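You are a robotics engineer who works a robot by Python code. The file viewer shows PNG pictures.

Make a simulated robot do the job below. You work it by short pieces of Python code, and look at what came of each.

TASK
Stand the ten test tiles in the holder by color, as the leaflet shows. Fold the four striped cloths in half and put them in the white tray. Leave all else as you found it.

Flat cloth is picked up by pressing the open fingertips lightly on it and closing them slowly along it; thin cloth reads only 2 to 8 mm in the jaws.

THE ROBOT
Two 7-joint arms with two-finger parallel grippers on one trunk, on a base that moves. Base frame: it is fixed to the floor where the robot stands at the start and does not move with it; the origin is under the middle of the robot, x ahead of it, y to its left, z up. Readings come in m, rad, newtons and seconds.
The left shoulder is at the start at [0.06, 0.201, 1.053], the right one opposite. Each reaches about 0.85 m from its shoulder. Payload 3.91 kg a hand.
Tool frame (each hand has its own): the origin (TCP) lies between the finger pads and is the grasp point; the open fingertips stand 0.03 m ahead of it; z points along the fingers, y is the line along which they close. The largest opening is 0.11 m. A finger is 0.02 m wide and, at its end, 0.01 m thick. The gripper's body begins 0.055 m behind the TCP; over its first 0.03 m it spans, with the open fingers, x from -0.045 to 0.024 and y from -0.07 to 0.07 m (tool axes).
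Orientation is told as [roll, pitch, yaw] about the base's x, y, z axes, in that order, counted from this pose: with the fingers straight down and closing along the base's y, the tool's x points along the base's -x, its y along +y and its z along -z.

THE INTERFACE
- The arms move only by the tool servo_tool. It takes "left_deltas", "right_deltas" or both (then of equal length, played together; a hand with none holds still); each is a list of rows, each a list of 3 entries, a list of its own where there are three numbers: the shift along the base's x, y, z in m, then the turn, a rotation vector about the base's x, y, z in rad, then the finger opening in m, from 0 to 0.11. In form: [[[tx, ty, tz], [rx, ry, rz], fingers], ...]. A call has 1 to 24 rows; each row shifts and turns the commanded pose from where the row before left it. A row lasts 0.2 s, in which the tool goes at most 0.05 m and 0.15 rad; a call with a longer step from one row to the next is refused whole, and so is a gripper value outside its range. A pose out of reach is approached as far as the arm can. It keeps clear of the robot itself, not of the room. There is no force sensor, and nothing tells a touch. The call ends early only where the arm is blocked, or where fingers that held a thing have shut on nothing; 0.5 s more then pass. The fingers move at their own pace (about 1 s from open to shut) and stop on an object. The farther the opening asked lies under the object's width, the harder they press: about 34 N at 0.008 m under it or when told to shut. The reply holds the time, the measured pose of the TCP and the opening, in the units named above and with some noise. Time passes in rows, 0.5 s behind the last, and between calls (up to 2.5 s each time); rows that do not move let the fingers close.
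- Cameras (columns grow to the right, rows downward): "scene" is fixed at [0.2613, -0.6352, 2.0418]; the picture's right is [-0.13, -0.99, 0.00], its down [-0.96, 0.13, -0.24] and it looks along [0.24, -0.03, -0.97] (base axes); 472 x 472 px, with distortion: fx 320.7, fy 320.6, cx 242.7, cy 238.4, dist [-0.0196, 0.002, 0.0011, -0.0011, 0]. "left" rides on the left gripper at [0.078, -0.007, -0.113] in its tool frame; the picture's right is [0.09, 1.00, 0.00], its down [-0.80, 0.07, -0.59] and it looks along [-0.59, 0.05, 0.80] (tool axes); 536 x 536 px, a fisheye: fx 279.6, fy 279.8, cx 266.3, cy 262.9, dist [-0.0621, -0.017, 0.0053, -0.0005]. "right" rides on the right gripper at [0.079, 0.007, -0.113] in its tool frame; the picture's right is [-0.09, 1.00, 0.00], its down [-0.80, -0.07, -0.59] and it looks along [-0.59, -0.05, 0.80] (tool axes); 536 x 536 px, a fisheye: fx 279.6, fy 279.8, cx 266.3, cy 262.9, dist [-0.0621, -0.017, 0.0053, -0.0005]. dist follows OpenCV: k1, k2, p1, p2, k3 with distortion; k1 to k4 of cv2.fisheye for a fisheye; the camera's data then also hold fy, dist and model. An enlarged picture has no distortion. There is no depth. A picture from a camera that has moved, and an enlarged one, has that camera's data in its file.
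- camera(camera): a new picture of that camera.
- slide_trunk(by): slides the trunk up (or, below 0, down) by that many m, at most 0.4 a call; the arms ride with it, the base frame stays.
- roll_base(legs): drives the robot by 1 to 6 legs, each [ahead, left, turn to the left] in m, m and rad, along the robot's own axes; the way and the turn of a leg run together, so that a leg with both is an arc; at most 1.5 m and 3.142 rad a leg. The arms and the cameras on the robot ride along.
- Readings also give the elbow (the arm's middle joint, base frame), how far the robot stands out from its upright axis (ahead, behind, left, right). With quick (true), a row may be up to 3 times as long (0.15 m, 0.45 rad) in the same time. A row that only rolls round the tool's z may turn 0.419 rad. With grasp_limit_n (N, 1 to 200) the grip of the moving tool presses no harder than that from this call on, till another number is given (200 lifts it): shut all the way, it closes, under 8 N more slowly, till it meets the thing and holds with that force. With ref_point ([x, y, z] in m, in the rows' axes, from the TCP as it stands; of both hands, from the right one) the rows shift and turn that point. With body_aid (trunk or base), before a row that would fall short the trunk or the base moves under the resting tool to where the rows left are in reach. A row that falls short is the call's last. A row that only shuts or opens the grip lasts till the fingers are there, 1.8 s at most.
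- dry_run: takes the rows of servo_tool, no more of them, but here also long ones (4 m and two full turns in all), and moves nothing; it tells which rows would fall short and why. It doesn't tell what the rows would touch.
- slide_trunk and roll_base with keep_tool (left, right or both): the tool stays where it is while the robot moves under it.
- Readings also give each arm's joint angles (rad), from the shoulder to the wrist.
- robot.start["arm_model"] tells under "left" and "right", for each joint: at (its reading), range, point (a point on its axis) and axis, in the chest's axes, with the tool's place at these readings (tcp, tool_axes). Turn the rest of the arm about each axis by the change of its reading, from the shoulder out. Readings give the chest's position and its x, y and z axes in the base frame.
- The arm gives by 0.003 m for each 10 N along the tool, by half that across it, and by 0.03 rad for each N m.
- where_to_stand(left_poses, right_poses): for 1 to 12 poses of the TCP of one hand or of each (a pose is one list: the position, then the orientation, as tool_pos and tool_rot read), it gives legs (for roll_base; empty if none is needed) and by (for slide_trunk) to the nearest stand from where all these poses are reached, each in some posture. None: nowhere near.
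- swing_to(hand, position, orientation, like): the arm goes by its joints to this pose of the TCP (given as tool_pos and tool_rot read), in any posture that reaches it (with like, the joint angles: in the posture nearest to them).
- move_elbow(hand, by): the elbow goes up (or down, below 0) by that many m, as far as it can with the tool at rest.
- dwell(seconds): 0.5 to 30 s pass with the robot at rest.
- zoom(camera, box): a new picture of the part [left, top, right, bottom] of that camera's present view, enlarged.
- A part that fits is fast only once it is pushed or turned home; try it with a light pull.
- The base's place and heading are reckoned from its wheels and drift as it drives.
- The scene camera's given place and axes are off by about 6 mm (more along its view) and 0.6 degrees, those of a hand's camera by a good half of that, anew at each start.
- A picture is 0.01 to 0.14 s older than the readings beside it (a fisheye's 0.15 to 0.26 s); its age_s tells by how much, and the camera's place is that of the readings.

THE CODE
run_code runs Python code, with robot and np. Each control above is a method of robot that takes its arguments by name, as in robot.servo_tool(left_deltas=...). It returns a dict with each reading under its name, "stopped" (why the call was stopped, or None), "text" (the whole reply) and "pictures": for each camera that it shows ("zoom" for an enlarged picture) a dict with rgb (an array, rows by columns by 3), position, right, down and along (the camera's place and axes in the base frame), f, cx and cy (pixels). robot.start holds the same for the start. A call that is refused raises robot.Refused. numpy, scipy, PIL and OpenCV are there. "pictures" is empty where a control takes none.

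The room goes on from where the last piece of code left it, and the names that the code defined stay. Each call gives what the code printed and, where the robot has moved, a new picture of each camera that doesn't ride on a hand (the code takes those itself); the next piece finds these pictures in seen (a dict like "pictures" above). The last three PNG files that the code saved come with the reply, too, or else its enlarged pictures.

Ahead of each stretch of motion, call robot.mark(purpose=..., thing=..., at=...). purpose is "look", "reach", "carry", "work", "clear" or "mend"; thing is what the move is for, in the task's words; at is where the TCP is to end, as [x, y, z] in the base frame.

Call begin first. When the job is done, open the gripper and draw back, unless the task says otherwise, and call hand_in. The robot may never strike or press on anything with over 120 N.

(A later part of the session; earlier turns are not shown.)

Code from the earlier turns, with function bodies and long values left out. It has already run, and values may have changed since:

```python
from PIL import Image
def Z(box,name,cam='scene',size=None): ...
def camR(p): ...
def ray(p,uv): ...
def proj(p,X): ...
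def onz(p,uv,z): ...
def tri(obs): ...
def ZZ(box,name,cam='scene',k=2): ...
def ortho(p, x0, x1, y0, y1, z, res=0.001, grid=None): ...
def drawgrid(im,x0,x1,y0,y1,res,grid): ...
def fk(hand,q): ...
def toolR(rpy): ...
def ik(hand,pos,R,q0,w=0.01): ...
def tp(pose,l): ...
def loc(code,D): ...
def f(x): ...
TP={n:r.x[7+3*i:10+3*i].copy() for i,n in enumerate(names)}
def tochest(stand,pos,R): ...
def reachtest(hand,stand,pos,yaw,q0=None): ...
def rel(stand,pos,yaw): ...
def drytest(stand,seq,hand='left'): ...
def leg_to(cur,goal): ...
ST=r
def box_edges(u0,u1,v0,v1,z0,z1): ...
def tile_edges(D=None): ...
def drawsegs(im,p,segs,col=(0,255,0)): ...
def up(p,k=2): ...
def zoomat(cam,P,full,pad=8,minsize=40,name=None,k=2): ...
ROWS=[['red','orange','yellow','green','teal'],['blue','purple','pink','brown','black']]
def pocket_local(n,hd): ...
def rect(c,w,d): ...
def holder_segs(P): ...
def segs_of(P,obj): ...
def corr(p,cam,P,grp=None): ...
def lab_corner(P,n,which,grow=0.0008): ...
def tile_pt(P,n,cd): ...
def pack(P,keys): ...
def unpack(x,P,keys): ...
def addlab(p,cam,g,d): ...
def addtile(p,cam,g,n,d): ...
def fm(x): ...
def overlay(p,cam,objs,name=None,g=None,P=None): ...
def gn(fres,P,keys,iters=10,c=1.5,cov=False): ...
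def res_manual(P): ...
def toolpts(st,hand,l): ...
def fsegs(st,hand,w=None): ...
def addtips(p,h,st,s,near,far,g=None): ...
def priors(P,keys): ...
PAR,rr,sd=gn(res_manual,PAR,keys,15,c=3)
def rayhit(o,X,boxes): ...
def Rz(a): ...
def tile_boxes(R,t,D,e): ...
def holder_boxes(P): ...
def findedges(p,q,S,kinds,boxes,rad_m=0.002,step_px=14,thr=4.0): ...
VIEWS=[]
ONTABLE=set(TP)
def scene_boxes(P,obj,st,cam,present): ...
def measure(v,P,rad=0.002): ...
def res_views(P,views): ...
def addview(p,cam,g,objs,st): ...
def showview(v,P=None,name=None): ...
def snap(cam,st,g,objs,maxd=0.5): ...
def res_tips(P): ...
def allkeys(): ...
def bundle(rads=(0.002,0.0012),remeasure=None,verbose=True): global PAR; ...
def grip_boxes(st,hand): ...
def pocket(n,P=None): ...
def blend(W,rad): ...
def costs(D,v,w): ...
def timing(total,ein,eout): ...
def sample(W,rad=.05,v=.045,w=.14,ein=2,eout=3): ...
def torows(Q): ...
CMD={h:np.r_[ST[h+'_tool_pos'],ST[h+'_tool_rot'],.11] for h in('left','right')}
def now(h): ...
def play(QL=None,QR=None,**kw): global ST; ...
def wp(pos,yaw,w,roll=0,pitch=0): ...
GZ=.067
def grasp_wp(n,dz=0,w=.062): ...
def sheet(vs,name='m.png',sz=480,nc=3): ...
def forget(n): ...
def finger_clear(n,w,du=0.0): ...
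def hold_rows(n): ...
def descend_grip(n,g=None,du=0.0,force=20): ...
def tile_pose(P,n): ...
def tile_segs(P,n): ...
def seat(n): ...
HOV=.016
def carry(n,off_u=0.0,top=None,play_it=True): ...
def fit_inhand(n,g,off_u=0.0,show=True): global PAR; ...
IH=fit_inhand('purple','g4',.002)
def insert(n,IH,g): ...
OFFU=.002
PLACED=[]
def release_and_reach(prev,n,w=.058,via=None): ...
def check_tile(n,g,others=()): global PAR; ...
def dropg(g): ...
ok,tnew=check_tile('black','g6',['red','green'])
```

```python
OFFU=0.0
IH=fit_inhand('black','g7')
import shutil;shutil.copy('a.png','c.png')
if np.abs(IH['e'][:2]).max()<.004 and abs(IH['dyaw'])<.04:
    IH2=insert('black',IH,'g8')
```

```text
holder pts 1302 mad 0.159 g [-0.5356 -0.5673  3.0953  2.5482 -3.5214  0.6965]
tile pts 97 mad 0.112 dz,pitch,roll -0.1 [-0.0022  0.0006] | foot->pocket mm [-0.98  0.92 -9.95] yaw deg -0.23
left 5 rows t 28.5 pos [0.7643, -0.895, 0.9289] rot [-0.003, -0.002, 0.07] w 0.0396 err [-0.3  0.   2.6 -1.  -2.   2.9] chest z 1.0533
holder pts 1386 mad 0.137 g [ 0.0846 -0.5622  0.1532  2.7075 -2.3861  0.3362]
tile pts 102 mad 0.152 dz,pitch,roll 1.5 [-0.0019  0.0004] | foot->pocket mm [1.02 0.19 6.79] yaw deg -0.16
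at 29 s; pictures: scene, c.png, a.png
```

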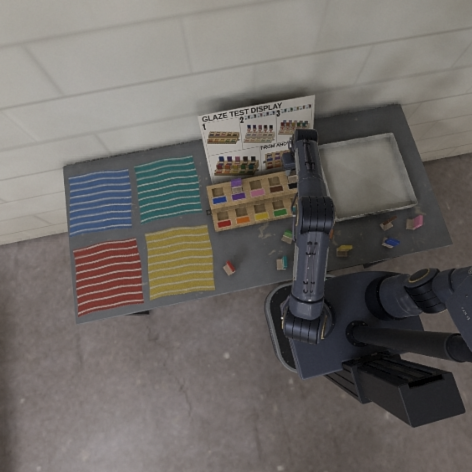

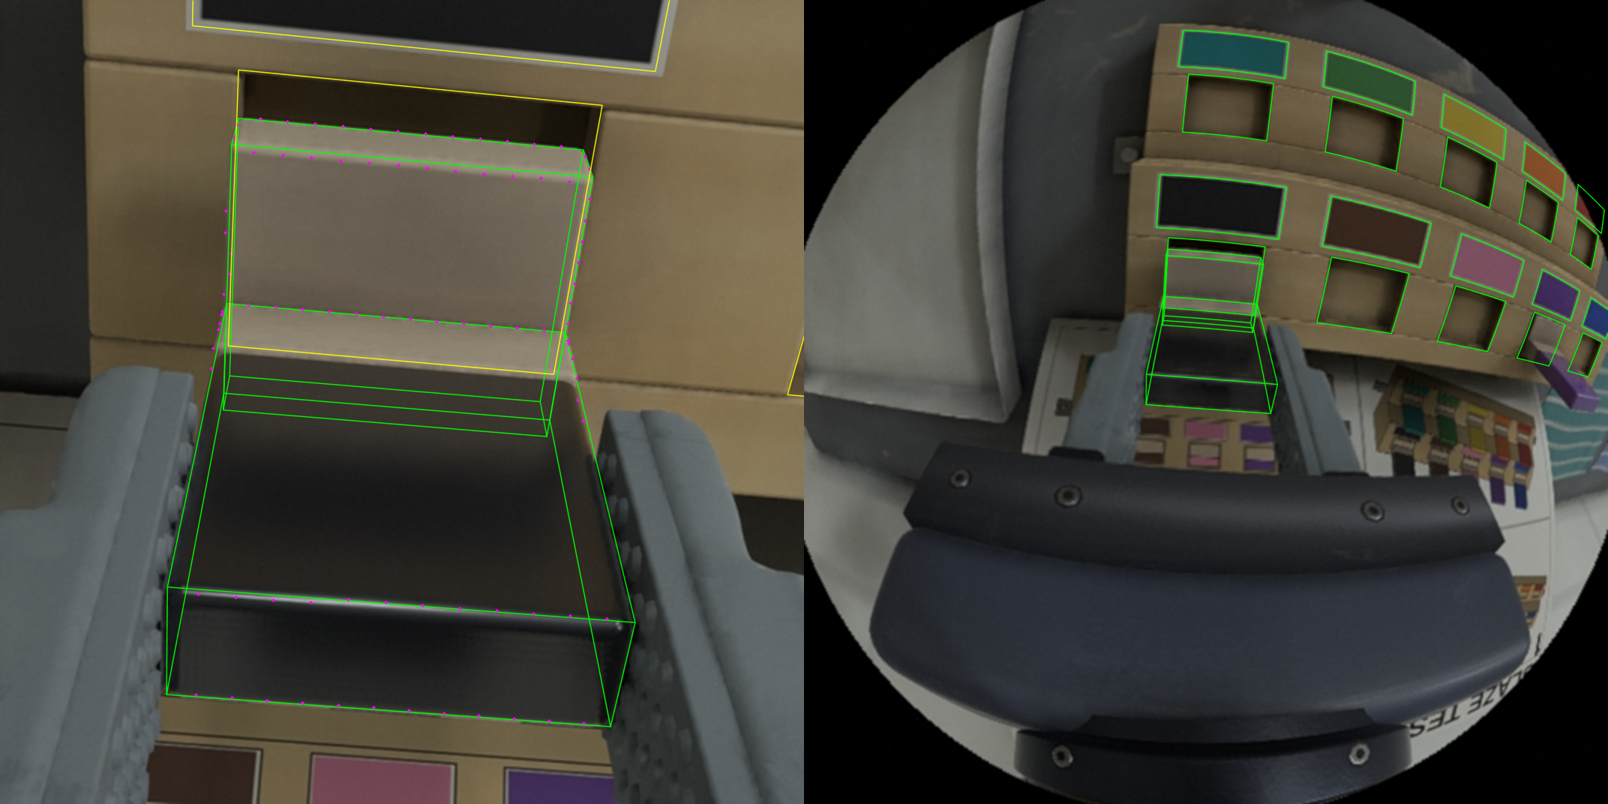

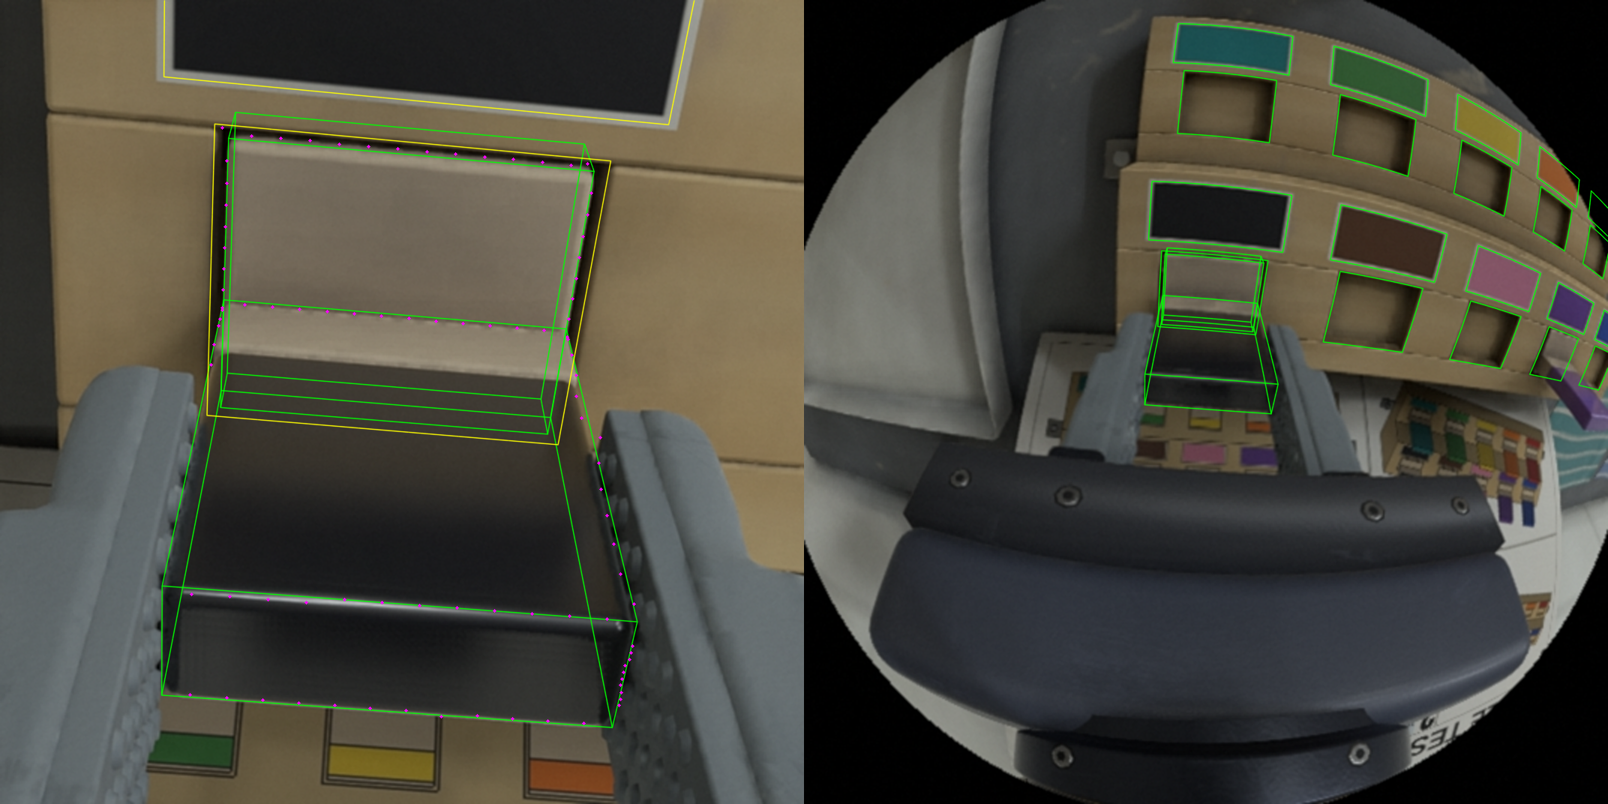

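```python
def timing(total,ein,eout):
    ramp_in=[.35,.7][-ein:] if ein else [];ramp_out=[.75,.45,.2,.05][-eout-1:] if eout else []
    ramp=ramp_in+ramp_out
    k=max(0,int(np.ceil(total-sum(ramp))))
    sp=np.array(ramp_in+[1.]*k+ramp_out)
    while len(sp)>2 and sp.sum()>total*2.2: sp=np.delete(sp,sp.argmax())
    return np.cumsum(sp)/sp.sum()
def obstacles(skip):
    B=holder_boxes(PAR);D=PAR['dim']
    for m in ONTABLE-{skip}: B+=tile_boxes(*tile_pose(PAR,m),D,0.)
    for m in PLACED:
        if m!=skip: s,y=seat(m);B+=tile_boxes(Rz(y),s,D,0.)
    return B
def clearance(Q,skip,holding,i0=0,i1=None):
    """least gap of fingers (and held tile) to other tiles and the holder along the rows"""
    B=obstacles(skip);best=(9,None)
    D=np.vstack([a+(b-a)*np.linspace(0,1,6)[:-1,None] for a,b in zip(Q[:-1],Q[1:])]+[Q[-1:]])
    for k,q in enumerate(D):
        w=(.04 if holding else q[6])/2
        L=[[u,s*v,z] for u in(-.011,0,.011) for s in(-1,1) for v,z in((w,-.03),(w+.01,-.03),(w+.01,-.015),(w+.02,0),(w+.02,.03))]
        L+=[[u,v,.055] for u in(-.025,.01,.046) for v in np.linspace(-.07,.07,8)]
        if holding: L+=[[u,v,-GZ] for u in(-.024,-.008,.008) for v in np.linspace(-.02,.02,5)]+[[u,v,-.045] for u in(-.006,.006) for v in(-.02,0,.02)]
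        X=np.array(L)@Rz(q[5]).T+q[:3]
        for j,(R,t,lo,hi) in enumerate(B):
            l=(X-t)@R;d=np.linalg.norm(np.maximum(np.maximum(lo-l,l-hi),0),axis=1).min()
            if d<best[0]: best=(round(float(d),4),round(k/5,1),j)
    return best
def carry(n,play_it=True):
    s,y=seat(n);a=now('left');zt=PAR['zt'][0];u=np.array([np.cos(y),np.sin(y),0])
    h=wp(s+[0,0,GZ+HOV],y,a[6])
    top=zt+GZ+(.105 if n in ROWS[1] else .115)
    b=a.copy();b[2]=top;b[5]+=(y-a[5])*.04
    c=h.copy();c[2]=top
    if n in ROWS[1]:
        c0=c.copy();c0[:3]-=.075*u;c0[:3]+=(a-h)[:3]*[.05,.08,0];c0[5]+=(a[5]-y)*.08
        c[2]-=.004
        Q=sample([a,b,c0,c,h],rad=[0,.04,.06,.02,0])
    else: Q=sample([a,b,c,h],rad=[0,.035,.025,0])
    cl=clearance(Q,n,True);print('carry rows',len(Q)-1,'clearance',cl)
    if not play_it: return Q
    assert cl[0]>.006
    d=robot.dry_run(left_deltas=torows(Q)[:24])['text'];assert 'every row' in d,d
    robot.mark(purpose='carry',thing=n+' test tile',at=[float(x) for x in h[:3]-[0,0,HOV]])
    return play(Q)
def insert(n,IH,g):
    a=now('left');b=a.copy();e=IH['e'];dy=IH['dyaw']
    r=IH['fc']-a[:3];shift=(Rz(dy)@r-r)
    b[:2]+=e[:2]-shift[:2];b[5]+=dy
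    dz=seat(n)[0][2]+ZGRIP-.0006-a[2]
    Q=[a]
    for f,fz in((.8,.2),(1,.45),(1,.7),(1,.92),(1,1)):
        q=a+(b-a)*f;q[2]=a[2]+dz*fz;Q.append(q)
    play(np.array(Q))
    return fit_inhand(n,g,OFFU)
def release_and_reach(prev,n,w=.058,via=None):
    a=now('left');o=a.copy();o[6]=.054
    zt=PAR['zt'][0];s,y=seat(prev)
    u=o.copy();u[2]=max(a[2]+.068,zt+.175 if prev in ROWS[0] else 0)
    h=grasp_wp(n,.058,w)
    c=h.copy();c[2]=zt+.165;c[:2]+=(u-h)[:2]*.08;c[5]+=(u[5]-h[5])*.05
    u[:2]-=.004*np.array([np.cos(y),np.sin(y)])
    Q=sample([o,u]+(via or [])+[c,h],rad=[0,.025]+[.08]*len(via or [])+[.05,0])
    if prev not in PLACED: PLACED.append(prev)
    cl=clearance(Q,None,False);print('reach rows',len(Q)-1,'clearance',cl);assert cl[0]>.004
    rows=torows(Q);rows=[[np.sum([r[0] for r in rows[i:i+2]],0).tolist(),np.sum([r[1] for r in rows[i:i+2]],0).tolist(),.054] for i in range(0,len(rows),2)]
    d=robot.dry_run(left_deltas=rows)['text'];assert 'every row' in d,d
    robot.mark(purpose='clear',thing=prev+' test tile',at=[float(x) for x in u[:3]])
    play(np.array([a,o]))
    robot.mark(purpose='reach',thing=n+' test tile',at=[float(x) for x in grasp_wp(n)[:3]])
    return play(Q)
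release_and_reach('black','brown')
ok,tnew=check_tile('brown','g9',['blue','pink','yellow','orange'])
```

```text
reach rows 15 clearance (0.0069, 0.0, 20)
left 1 rows t 29.1 pos [0.7647, -0.8949, 0.9266] rot [0.005, 0.0, 0.07] w 0.0535 err [ 0.4  0.1 -2.3  8.   2.   0. ] chest z 1.0531
left 15 rows t 32.6 pos [0.5383, -1.2459, 0.922] rot [0.003, 0.002, 0.393] w 0.0568 err [ 0.2 -0.2 -2.8  3.   2.  -2.2] chest z 1.053
brown pts 119 mad 0.125 shift mm/mrad [-0.5  1.  -0.5] ok True
at 33 s; pictures: scene, b.png
```

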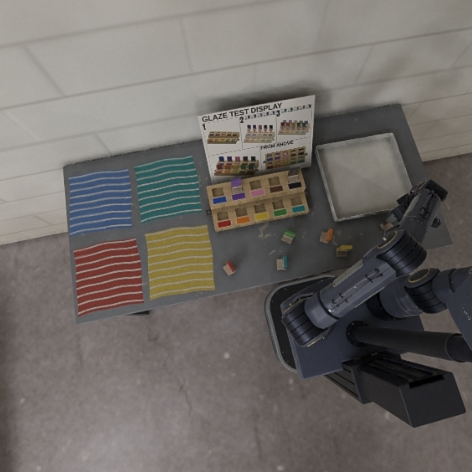

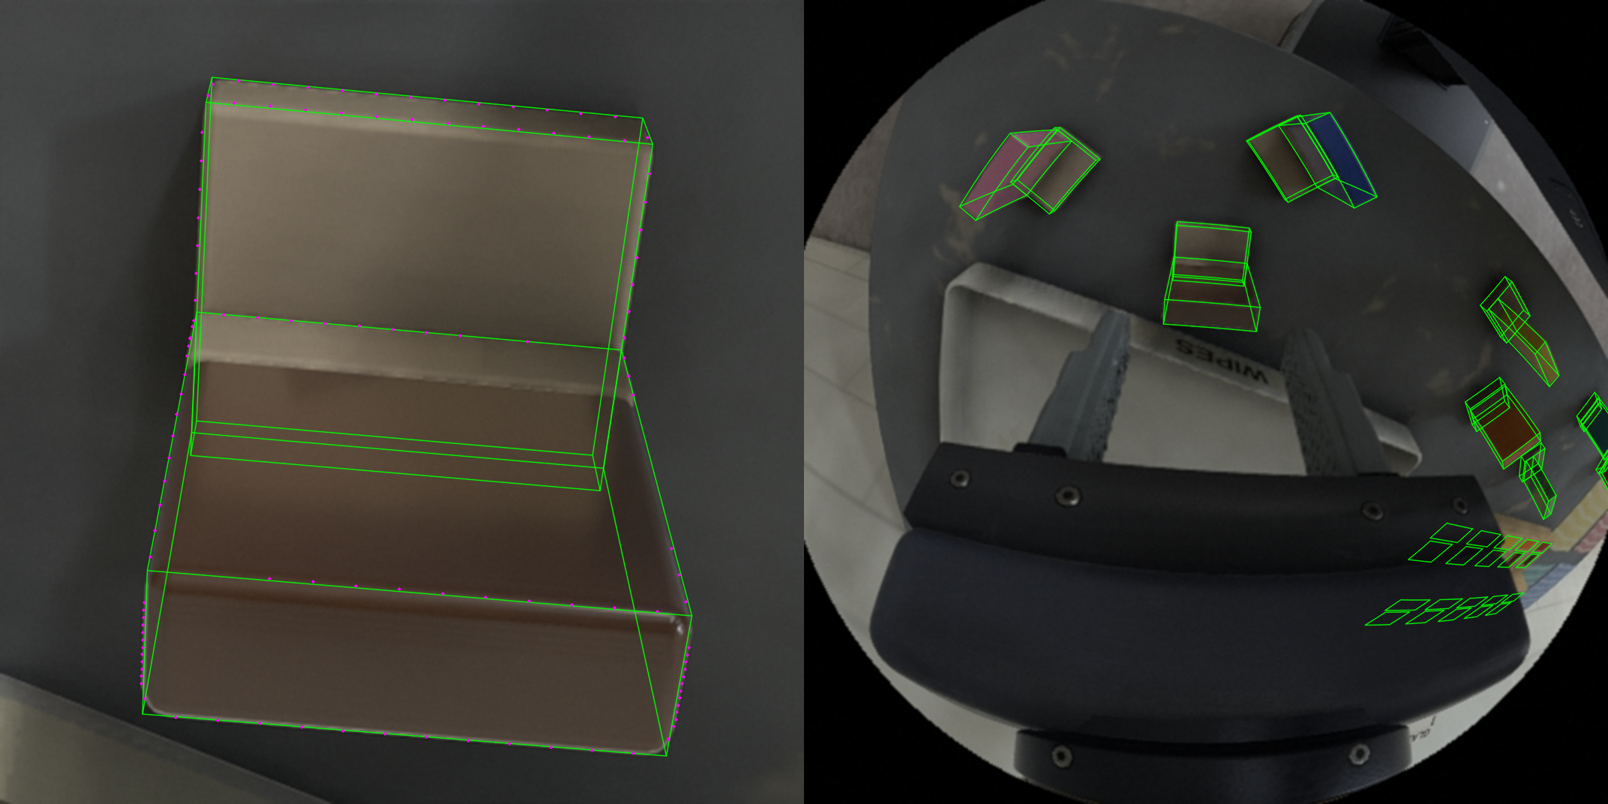

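```python
GN=[10]
def ng():
    GN[0]+=1;return 'g%d'%GN[0]
def pick_and_carry(n):
    global ZGRIP,IH
    assert ok
    PAR['t_'+n]=PAR['t_'+n]*.3+tnew*.7
    print('finger room',finger_clear(n,.058))
    descend_grip(n)
    assert .037<ST['left_width']<.042
    ZGRIP=(ST['left_tool_pos'][2]+CMD['left'][2])/2-PAR['zt'][0]
    ONTABLE.discard(n);carry(n)
    assert .037<ST['left_width']<.042
    IH=fit_inhand(n,ng())
pick_and_carry('brown')
```

```text
finger room (np.float64(0.0463), 'blue')
left 7 rows t 35.1 pos [0.5382, -1.2449, 0.8678] rot [0.002, -0.003, 0.393] w 0.0396 err [ 0.4  0.1  1.   2.  -3.  -1.9] chest z 1.053
carry rows 17 clearance (0.0105, 17.0, 1)
left 17 rows t 38.9 pos [0.7596, -0.8209, 0.9452] rot [0.002, 0.0, 0.073] w 0.0396 err [-0.3 -0.5 -0.1  2.   0.   2.7] chest z 1.0525
holder pts 1409 mad 0.125 g [ 0.0172  0.066   1.3918  1.1417 -3.1038  0.2175]
tile pts 107 mad 0.074 dz,pitch,roll -0.2 [-0.0009  0.0056] | foot->pocket mm [ 0.6   0.33 -9.08] yaw deg -0.6
at 39 s; pictures: scene, a.png
```

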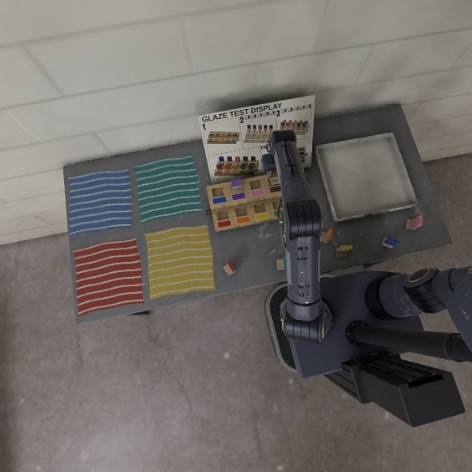

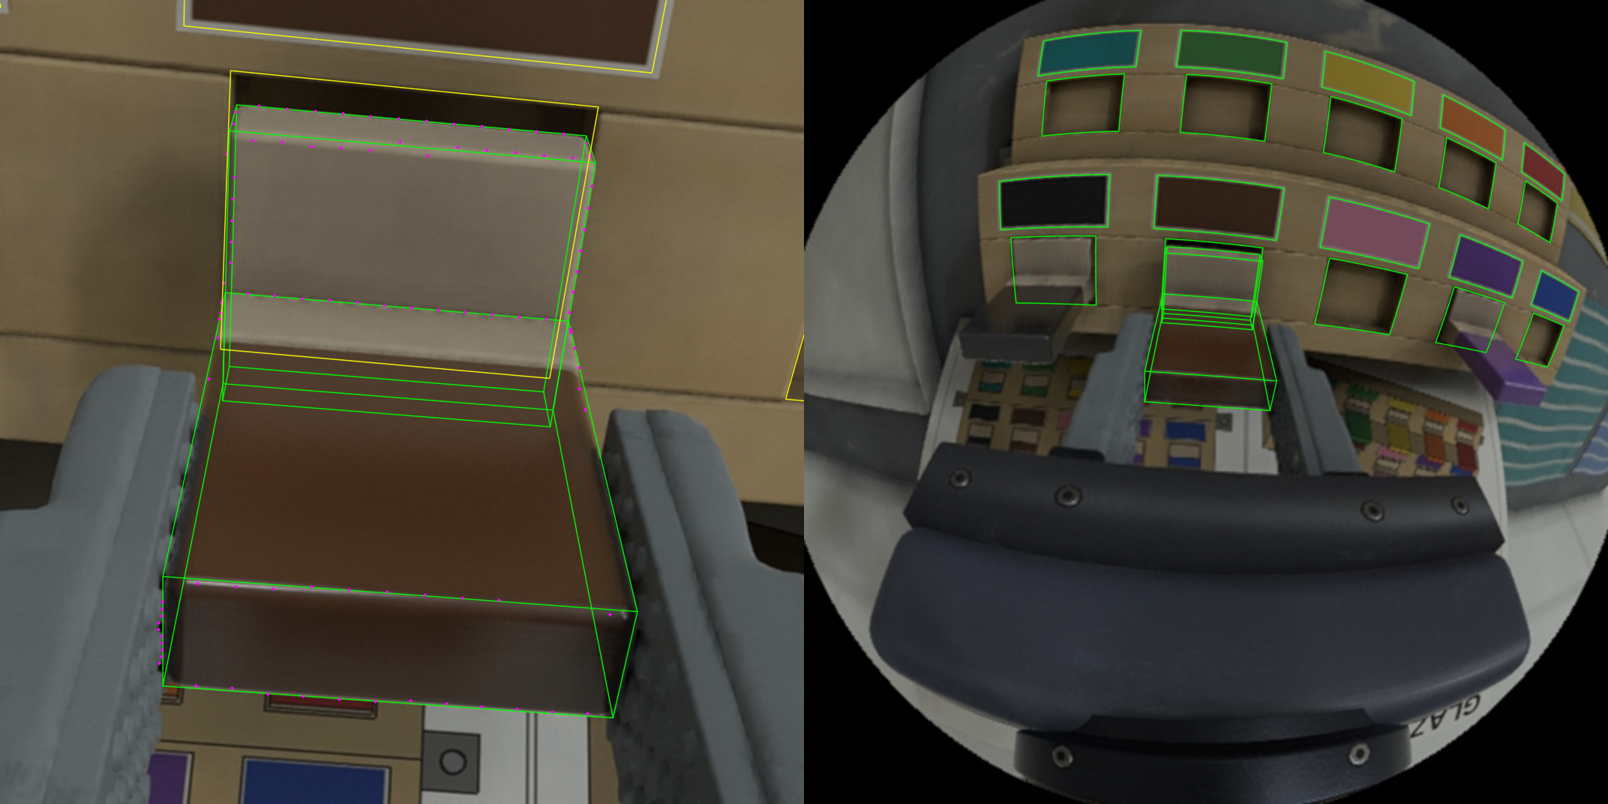

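```python
def place_next(n,nxt,others=(),via=None):
    global ok,tnew,IH2
    assert np.abs(IH['e'][:2]).max()<.004 and abs(IH['dyaw'])<.04
    IH2=insert(n,IH,ng())
    assert IH2['e'][2]>.0052 and abs(IH2['pitch'])<.03 and now('left')[2]-CMD['left'][2]<.003,'not seated?'
    if nxt:
        release_and_reach(n,nxt,via=via)
        ok,tnew=check_tile(nxt,ng(),others)
place_next('brown','pink',['blue'])
```

```text
left 5 rows t 40.1 pos [0.76, -0.8206, 0.9298] rot [0.002, 0.0, 0.064] w 0.0396 err [-0.2  0.1  0.6  0.   0.   1.4] chest z 1.0526
holder pts 1224 mad 0.138 g [-0.1684 -0.5399  0.6982  2.0489 -2.1057  0.7591]
tile pts 100 mad 0.137 dz,pitch,roll 0.2 [-0.0006  0.0019] | foot->pocket mm [0.8  0.65 6.63] yaw deg 0.34
reach rows 20 clearance (0.007, 0.0, 20)
left 1 rows t 40.9 pos [0.7602, -0.8201, 0.929] rot [0.004, 0.0, 0.064] w 0.0535 err [ 0.2  0.5 -0.8  2.   0.   0. ] chest z 1.0525
left 20 rows t 45.4 pos [0.5184, -1.3557, 0.9236] rot [0.0, 0.0, -1.894] w 0.0568 err [-0.1  0.1 -1.2  0.   0.  -4.1] chest z 1.0525
pink pts 116 mad 0.151 shift mm/mrad [-1.5 -0.2 18.9] ok True
at 45 s; pictures: scene, a.png, b.png
```

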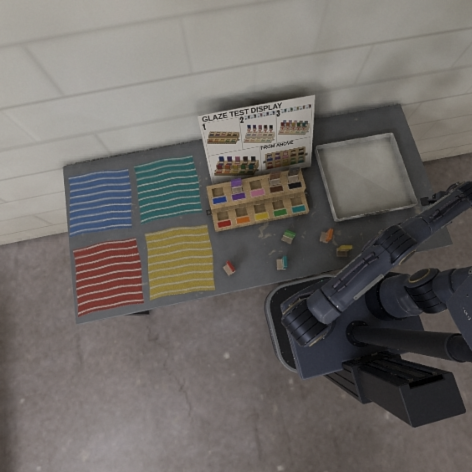

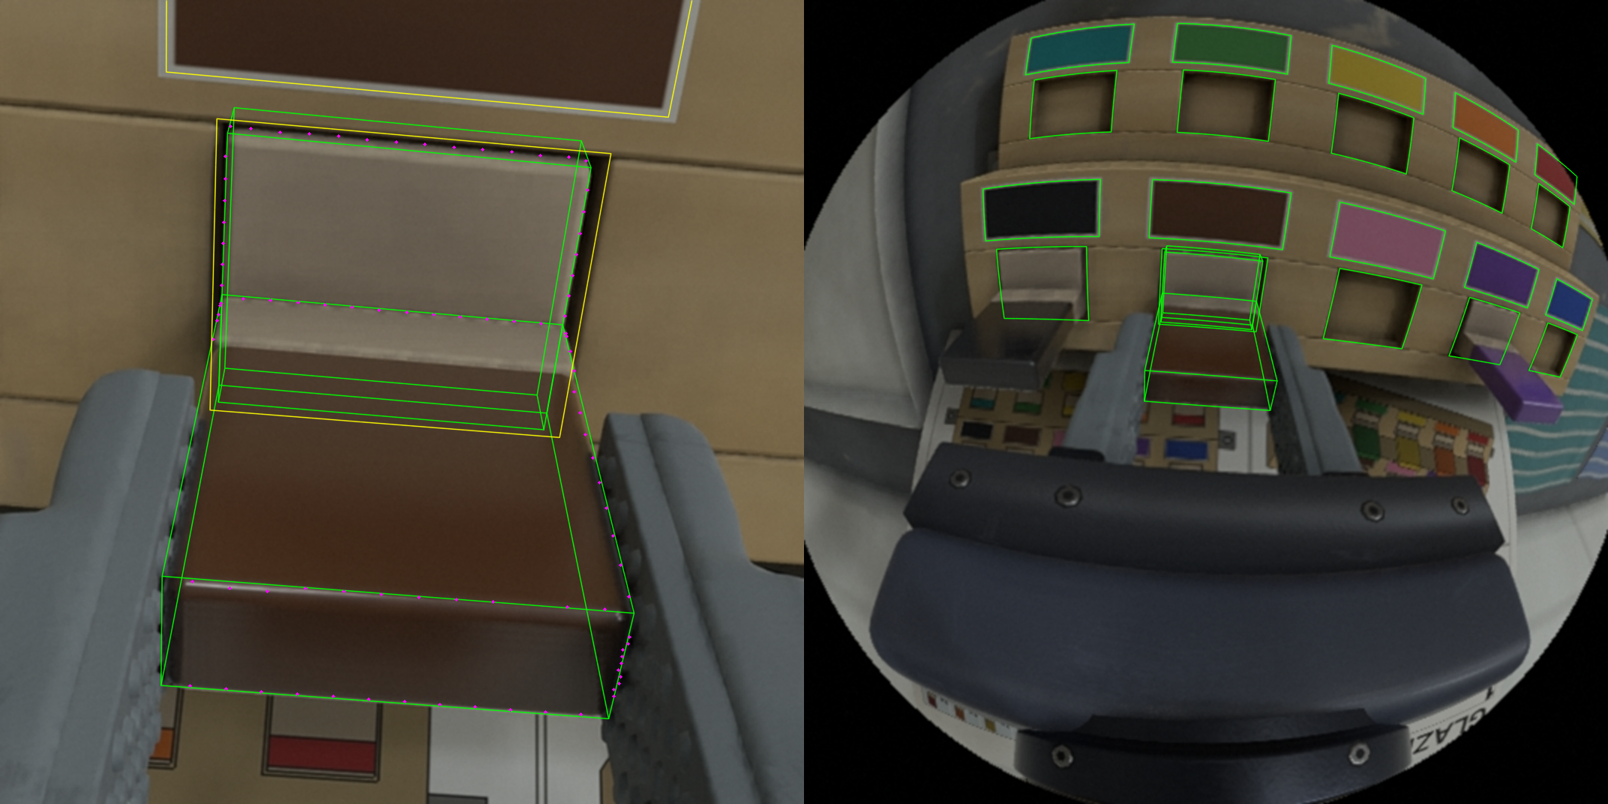

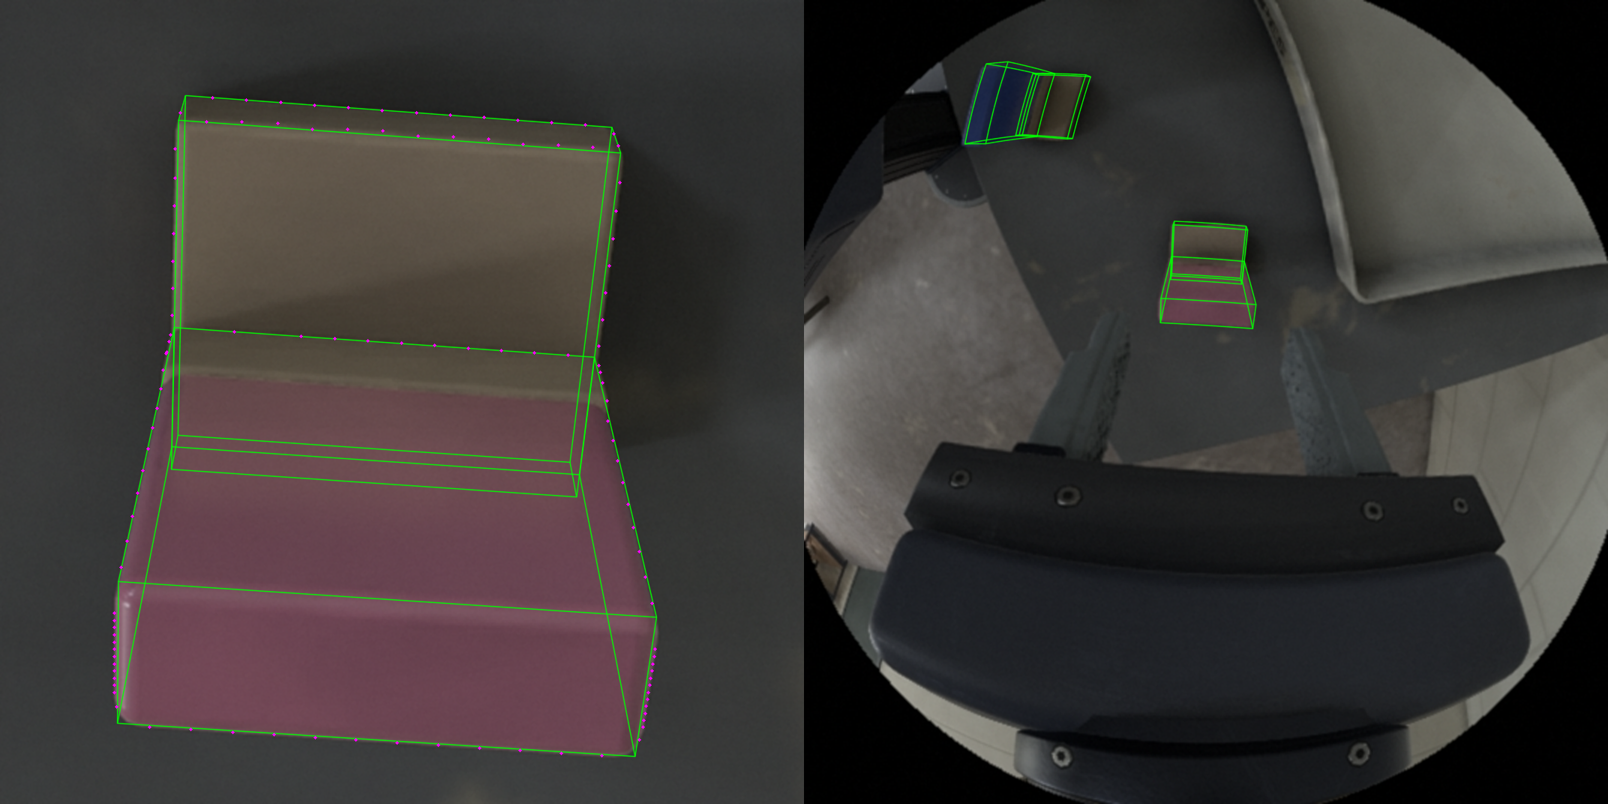

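```python
pick_and_carry('pink')
```

```text
finger room (np.float64(0.0884), 'blue')
left 7 rows t 47.8 pos [0.5176, -1.3564, 0.8672] rot [-0.009, 0.004, -1.876] w 0.0396 err [ 0.2 -0.4  0.4 -9.   4.   0.6] chest z 1.0525
carry rows 21 clearance (0.0105, 21.0, 1)
left 21 rows t 52.3 pos [0.7549, -0.7444, 0.9452] rot [0.005, -0.004, 0.066] w 0.0396 err [ 0.2  1.1 -0.1  5.  -4.  -4.3] chest z 1.053
holder pts 1489 mad 0.153 g [-0.4435 -0.3266  1.4394  0.5646 -3.709   0.6878]
tile pts 91 mad 0.113 dz,pitch,roll -0.2 [-0.0032  0.0004] | foot->pocket mm [ 0.14 -1.36 -9.11] yaw deg 0.41
at 52 s; pictures: scene, a.png
```

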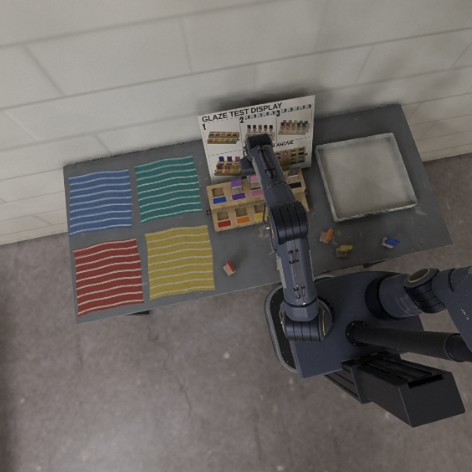

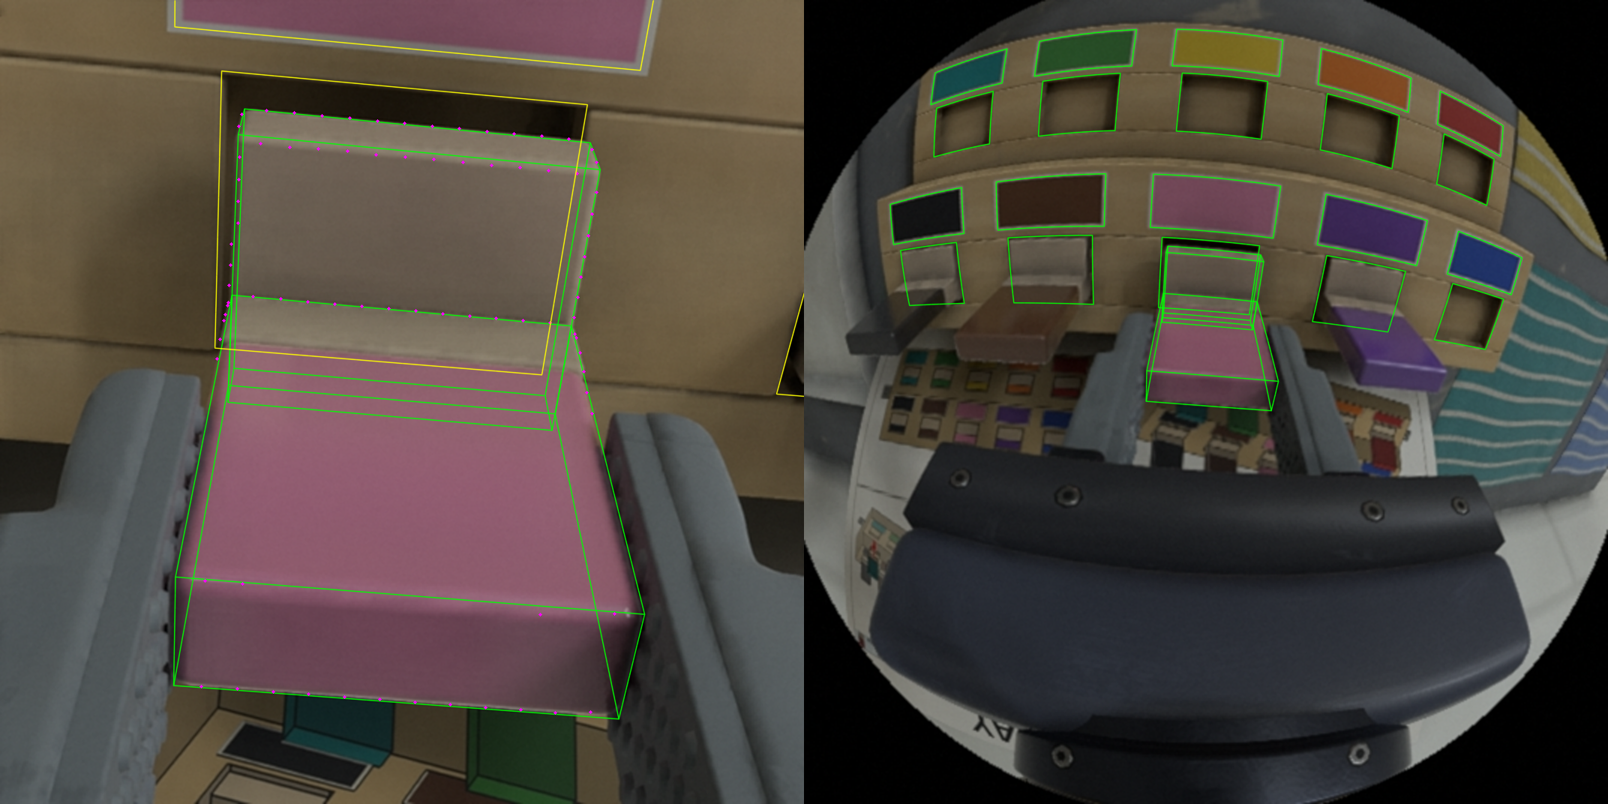

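```python
PAR['t_blue'][2]+=2*np.pi
YOFF={n:0. for n in TP};YOFF['blue']=-np.pi/2
def thick(n): return abs(YOFF.get(n,0))>1
def grasp_wp(n,dz=0,w=.062):
    t=PAR['t_'+n];return wp([t[0],t[1],PAR['zt'][0]+GZ+dz],t[2]+YOFF[n],.036 if thick(n) else w)
def descend_grip(n,g=None,du=0.0,force=20):
    a=now('left');b=grasp_wp(n,0,a[6])
    m=b.copy();m[2]+=.035
    Q=sample([a,m,b] if a[2]>m[2]+.005 else [a,b],rad=.02,v=.025,ein=1,eout=2)
    c=Q[-1].copy();c[6]=0.0 if thick(n) else .02
    return play(np.vstack([Q,c]),grasp_limit_n=force)
def held_ok(n): return (.008<ST['left_width']<.014) if thick(n) else (.037<ST['left_width']<.042)
def clearance(Q,skip,holding):
    B=obstacles(skip);best=(9,None)
    D=np.vstack([a+(b-a)*np.linspace(0,1,6)[:-1,None] for a,b in zip(Q[:-1],Q[1:])]+[Q[-1:]])
    for k,q in enumerate(D):
        w=((.012 if thick(skip) else .04) if holding else q[6])/2
        L=[[u,s*v,z] for u in(-.011,0,.011) for s in(-1,1) for v,z in((w,-.03),(w+.01,-.03),(w+.01,-.015),(w+.02,0),(w+.02,.03))]
        L+=[[u,v,.055] for u in(-.025,.01,.046) for v in np.linspace(-.07,.07,8)]
        X=np.array(L)@Rz(q[5]).T+q[:3]
        if holding:
            L=[[u,v,-GZ] for u in(-.024,-.008,.008) for v in np.linspace(-.02,.02,5)]+[[u,v,-.045] for u in(-.006,.006) for v in(-.02,0,.02)]
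            X=np.vstack([X,np.array(L)@Rz(q[5]-YOFF[skip]).T+q[:3]])
        for j,(R,t,lo,hi) in enumerate(B):
            l=(X-t)@R;d=np.linalg.norm(np.maximum(np.maximum(lo-l,l-hi),0),axis=1).min()
            if d<best[0]: best=(round(float(d),4),round(k/5,1),j)
    return best
def dry(Q,hand='left'):
    rows=torows(Q);k=int(np.ceil(len(rows)/24))
    if k>1: rows=torows(np.vstack([Q[:-1:k],Q[-1]]))
    return robot.dry_run(**{hand+'_deltas':rows})['text']
def carry(n,play_it=True):
    s,y=seat(n);a=now('left');zt=PAR['zt'][0];u=np.array([np.cos(y),np.sin(y),0]);y+=YOFF[n]
    h=wp(s+[0,0,GZ+HOV],y,a[6])
    top=zt+GZ+(.105 if n in ROWS[1] else .115)
    b=a.copy();b[2]=top;b[5]+=(y-a[5])*.08
    c=h.copy();c[2]=top
    if n in ROWS[1]:
        c0=c.copy();c0[:3]-=.075*u;c0[:3]+=(a-h)[:3]*[.05,.08,0];c0[5]+=(a[5]-y)*.1
        c[2]-=.004
        Q=sample([a,b,c0,c,h],rad=[0,.04,.06,.02,0],v=.048,w=.147)
    else:
        c[5]+=(a[5]-y)*.03
        Q=sample([a,b,c,h],rad=[0,.035,.025,0],v=.048,w=.147)
    cl=clearance(Q,n,True);print('carry rows',len(Q)-1,'clearance',cl)
    if not play_it: return Q
    assert cl[0]>.006
    d=dry(Q);assert 'every row' in d,d
    robot.mark(purpose='carry',thing=n+' test tile',at=[float(x) for x in h[:3]-[0,0,HOV]])
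    return play(Q)
def fit_inhand(n,g,off_u=0.0,show=True):
    global PAR
    m=now('left');y=m[5]-YOFF[n]
    key='h'+n;P=PAR;P[g]=np.zeros(6)
    init=np.array([m[0],m[1],y,m[2]-ZGRIP,0,0]);P['t_'+key]=init.copy()
    full=robot.camera(camera='left')['pictures']['left'];q=corr(full,'left',P)
    R,t=tile_pose(P,key);ex=tile_boxes(R,t,P['dim'],.002)
    for k in PLACED: s_,y_=seat(k);ex+=tile_boxes(Rz(y_),s_,P['dim'],.002)[:1]
    GB=grip_boxes(ST,'left')+ex
    hv=[];S=holder_segs(P).reshape(10,-1,3);Rq=camR(q)
    for i in range(10):
        X=S[i];c=(X-q['position'])@Rq;ang=np.arctan2(np.hypot(c[:,0],c[:,1]),c[:,2]);ok=(ang<.95)&~rayhit(q['position'],X,GB)
        if ok.mean()>.2 and np.linalg.norm(X.mean(0)[:2]-m[:2])<.19:
            v=dict(p=zoomat('left',X[ok],q,pad=8),cam='left',g=g,objs=['holder'],st=ST,present=set(ONTABLE),extra=ex);hv.append(v)
    for rad in(.003,.001):
        for v in hv: measure(v,P,rad)
        P,rr,sd=gn(lambda P:res_views(P,hv),P,[g],4,c=1.0)
    print('holder pts',len(rr),'mad',round(np.median(np.abs(rr))*.4,3),'g',P[g]*1000)
    tv=dict(p=zoomat('left',tile_segs(P,key),q,pad=14),cam='left',g=g,objs=[key],st=ST,present={key})
    init[[0,1,3]]+=P[g][:3];P['t_'+key]=init.copy()
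    sp,sr=(.006,.01) if thick(n) else (.02,.006)
    def rt(P):
        v=P['t_'+key];return np.r_[res_views(P,[tv]),np.tile([(v[3]-init[3])/.001,v[4]/sp,v[5]/sr],3)]
    for rad in(.003,.0015,.001):
        measure(tv,P,rad);P,rr,sd=gn(rt,P,['t_'+key],5,c=1.0)
    PAR=P;v=P['t_'+key];s,ys=seat(n)
    R,t=tile_pose(P,key);D=P['dim'];fc=t+R@[(D[4]-D[3])/2,0,0]
    e=pocket(n)-fc
    print('tile pts',len(rr),'mad',round(np.median(np.abs(rr))*.4,3),'dz,pitch,roll',((v[3]-init[3])*1000).round(1),v[4:].round(4),'| foot->pocket mm',(e*1000).round(2),'yaw deg',np.degrees(ys-v[2]).round(2))
    if show:
        im=showview(tv);drawsegs(im,corr(tv['p'],'left',P,g),holder_segs(P),(255,255,0))
        Image.fromarray(np.hstack([im,overlay(up(full),'left',['holder',key],None,g)])).resize((1400,700)).save('a.png')
    VIEWS.extend(hv)
    return dict(e=e,dyaw=ys-v[2],pitch=v[4],roll=v[5],fc=fc-P[g][:3],m=m)
def release_and_reach(prev,n,w=.058,via=None):
    a=now('left');o=a.copy();o[6]=.028 if thick(prev) else .054
    zt=PAR['zt'][0];s,y=seat(prev)
    u=o.copy();u[2]=max(a[2]+.068,zt+.175 if prev in ROWS[0] else 0)
    h=grasp_wp(n,.058,w)
    c=h.copy();c[2]=zt+.165;c[:2]+=(u-h)[:2]*.08;c[5]+=(u[5]-h[5])*.05
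    u[:2]-=.003*np.array([np.cos(y),np.sin(y)])
    Q=sample([o,u]+(via or [])+[c,h],rad=[0,.025]+[.08]*len(via or [])+[.05,0],v=.048,w=.147)
    if prev not in PLACED: PLACED.append(prev)
    cl=clearance(Q,None,False);print('reach rows',len(Q)-1,'clearance',cl);assert cl[0]>.004
    d=dry(np.vstack([Q,grasp_wp(n,0,w)]));assert 'every row' in d,d
    robot.mark(purpose='clear',thing=prev+' test tile',at=[float(x) for x in u[:3]])
    play(np.array([a,o]))
    robot.mark(purpose='reach',thing=n+' test tile',at=[float(x) for x in grasp_wp(n)[:3]])
    return play(Q)
def pick_and_carry(n):
    global ZGRIP,IH
    assert ok
    PAR['t_'+n]=PAR['t_'+n]*.3+tnew*.7
    print('finger room',finger_clear(n,.058))
    descend_grip(n)
    assert held_ok(n)
    ZGRIP=(ST['left_tool_pos'][2]+CMD['left'][2])/2-PAR['zt'][0]
    ONTABLE.discard(n);carry(n)
    assert held_ok(n)
    IH=fit_inhand(n,ng())
place_next('pink','blue',['yellow','orange'])
```

```text
left 5 rows t 53.5 pos [0.7546, -0.7458, 0.9292] rot [0.005, -0.002, 0.075] w 0.0396 err [-0.4 -0.1  0.3  0.   2.   1.9] chest z 1.053
holder pts 1242 mad 0.157 g [-0.1619  0.0976  1.2322 -0.1728 -3.328   0.4845]
tile pts 76 mad 0.152 dz,pitch,roll 1.2 [-0.0046  0.0003] | foot->pocket mm [1.1  0.17 5.93] yaw deg -0.05
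reach rows 17 clearance (0.0068, 1.4, 20)
left 1 rows t 54.5 pos [0.755, -0.7458, 0.9285] rot [0.007, 0.0, 0.075] w 0.0535 err [ 0.4  0.  -0.7  2.   2.   0. ] chest z 1.053
left 17 rows t 58.5 pos [0.4528, -1.2336, 0.9243] rot [0.004, 0.004, 1.068] w 0.0376 err [ 0.  -0.7 -0.5  4.   4.   4.9] chest z 1.0531
blue pts 151 mad 0.186 shift mm/mrad [-0.1  1.2  0.7] ok True
at 59 s; pictures: scene, a.png, b.png
```

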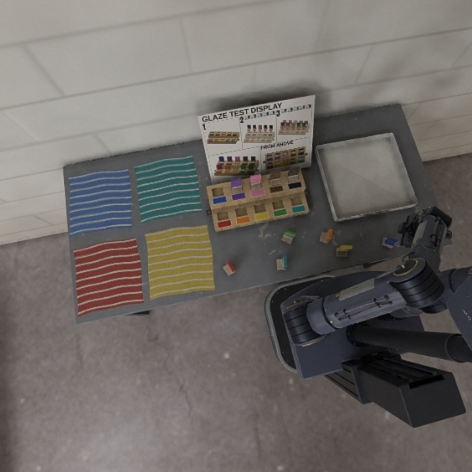

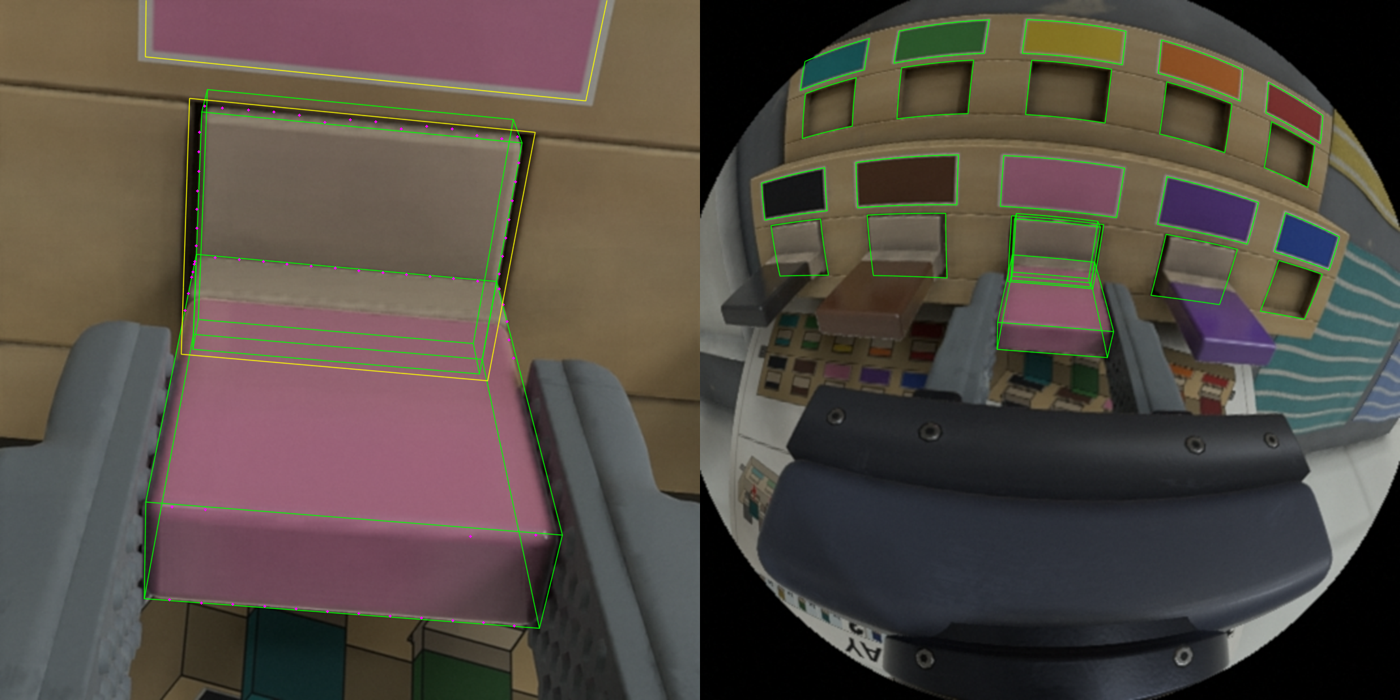

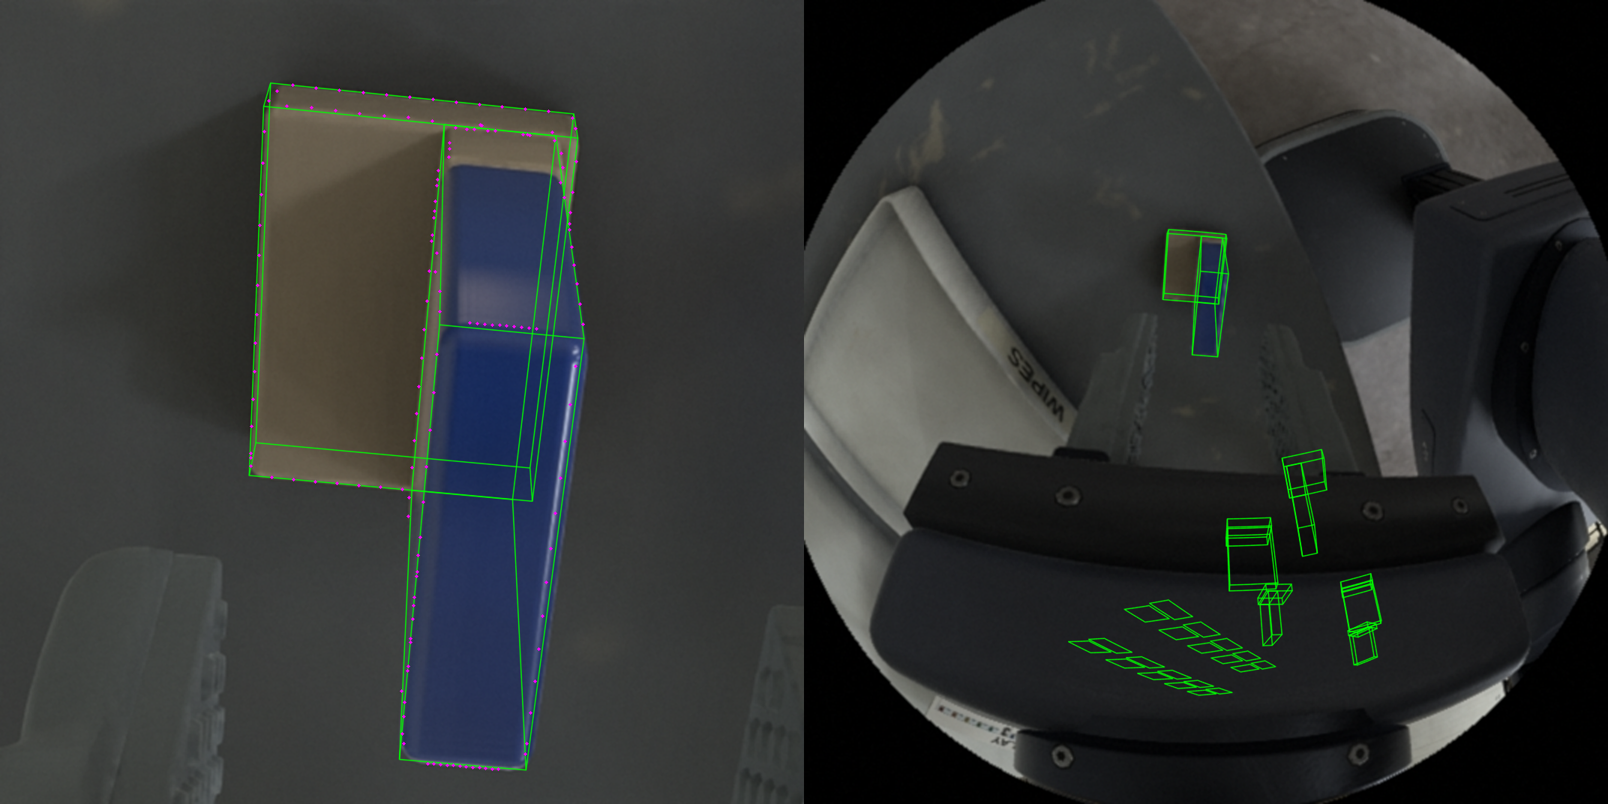

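```python
n='blue'
PAR['t_'+n]=PAR['t_'+n]*.3+tnew*.7
descend_grip(n);assert held_ok(n)
ZGRIP=(ST['left_tool_pos'][2]+CMD['left'][2])/2-PAR['zt'][0]
ONTABLE.discard(n)
s,y=seat(n);a=now('left');zt=PAR['zt'][0];u=np.array([np.cos(y),np.sin(y),0]);y+=YOFF[n]
h=wp(s+[0,0,GZ+HOV],y,a[6]);top=zt+GZ+.105
b=a.copy();b[2]=top;b[1]+=.03;b[5]+=(y-a[5])*.11
c=h.copy();c[2]=top-.006;c[5]+=.03
c0=h.copy();c0[2]=top;c0[:3]-=.075*u;c0[1]-=.05;c0[5]+=.3
Q=sample([a,b,c0,c,h],rad=[0,.05,.06,.02,0],v=.0495,w=.149)
print(len(Q)-1,clearance(Q,n,True),dry(Q))
```

```text
left 6 rows t 61.4 pos [0.4535, -1.2316, 0.8668] rot [-0.002, -0.004, 1.059] w 0.0116 err [ 0.8  0.5 -0.  -2.  -4.  -4.5] chest z 1.0531
21 (0.0105, 21.0, 1) every row is in reach
at 61 s; pictures: scene
```

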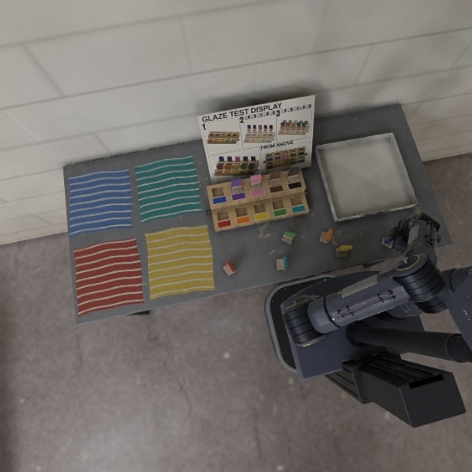

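```python
robot.mark(purpose='carry',thing='blue test tile',at=[float(x) for x in h[:3]-[0,0,HOV]])
play(Q);assert held_ok('blue')
IH=fit_inhand('blue',ng())
```

```text
left 21 rows t 66.0 pos [0.7445, -0.5953, 0.9453] rot [-0.005, -0.003, -1.499] w 0.0116 err [ 0.4  0.5 -0.  -5.  -3.   1.5] chest z 1.0527
holder pts 390 mad 0.151 g [ 0.5353  0.5199  0.071   0.6183 -3.2764 -0.5623]
tile pts 104 mad 0.17 dz,pitch,roll 0.4 [ 0.0005 -0.0018] | foot->pocket mm [-0.42 -0.92 -8.49] yaw deg -0.44
at 66 s; pictures: scene, a.png
```

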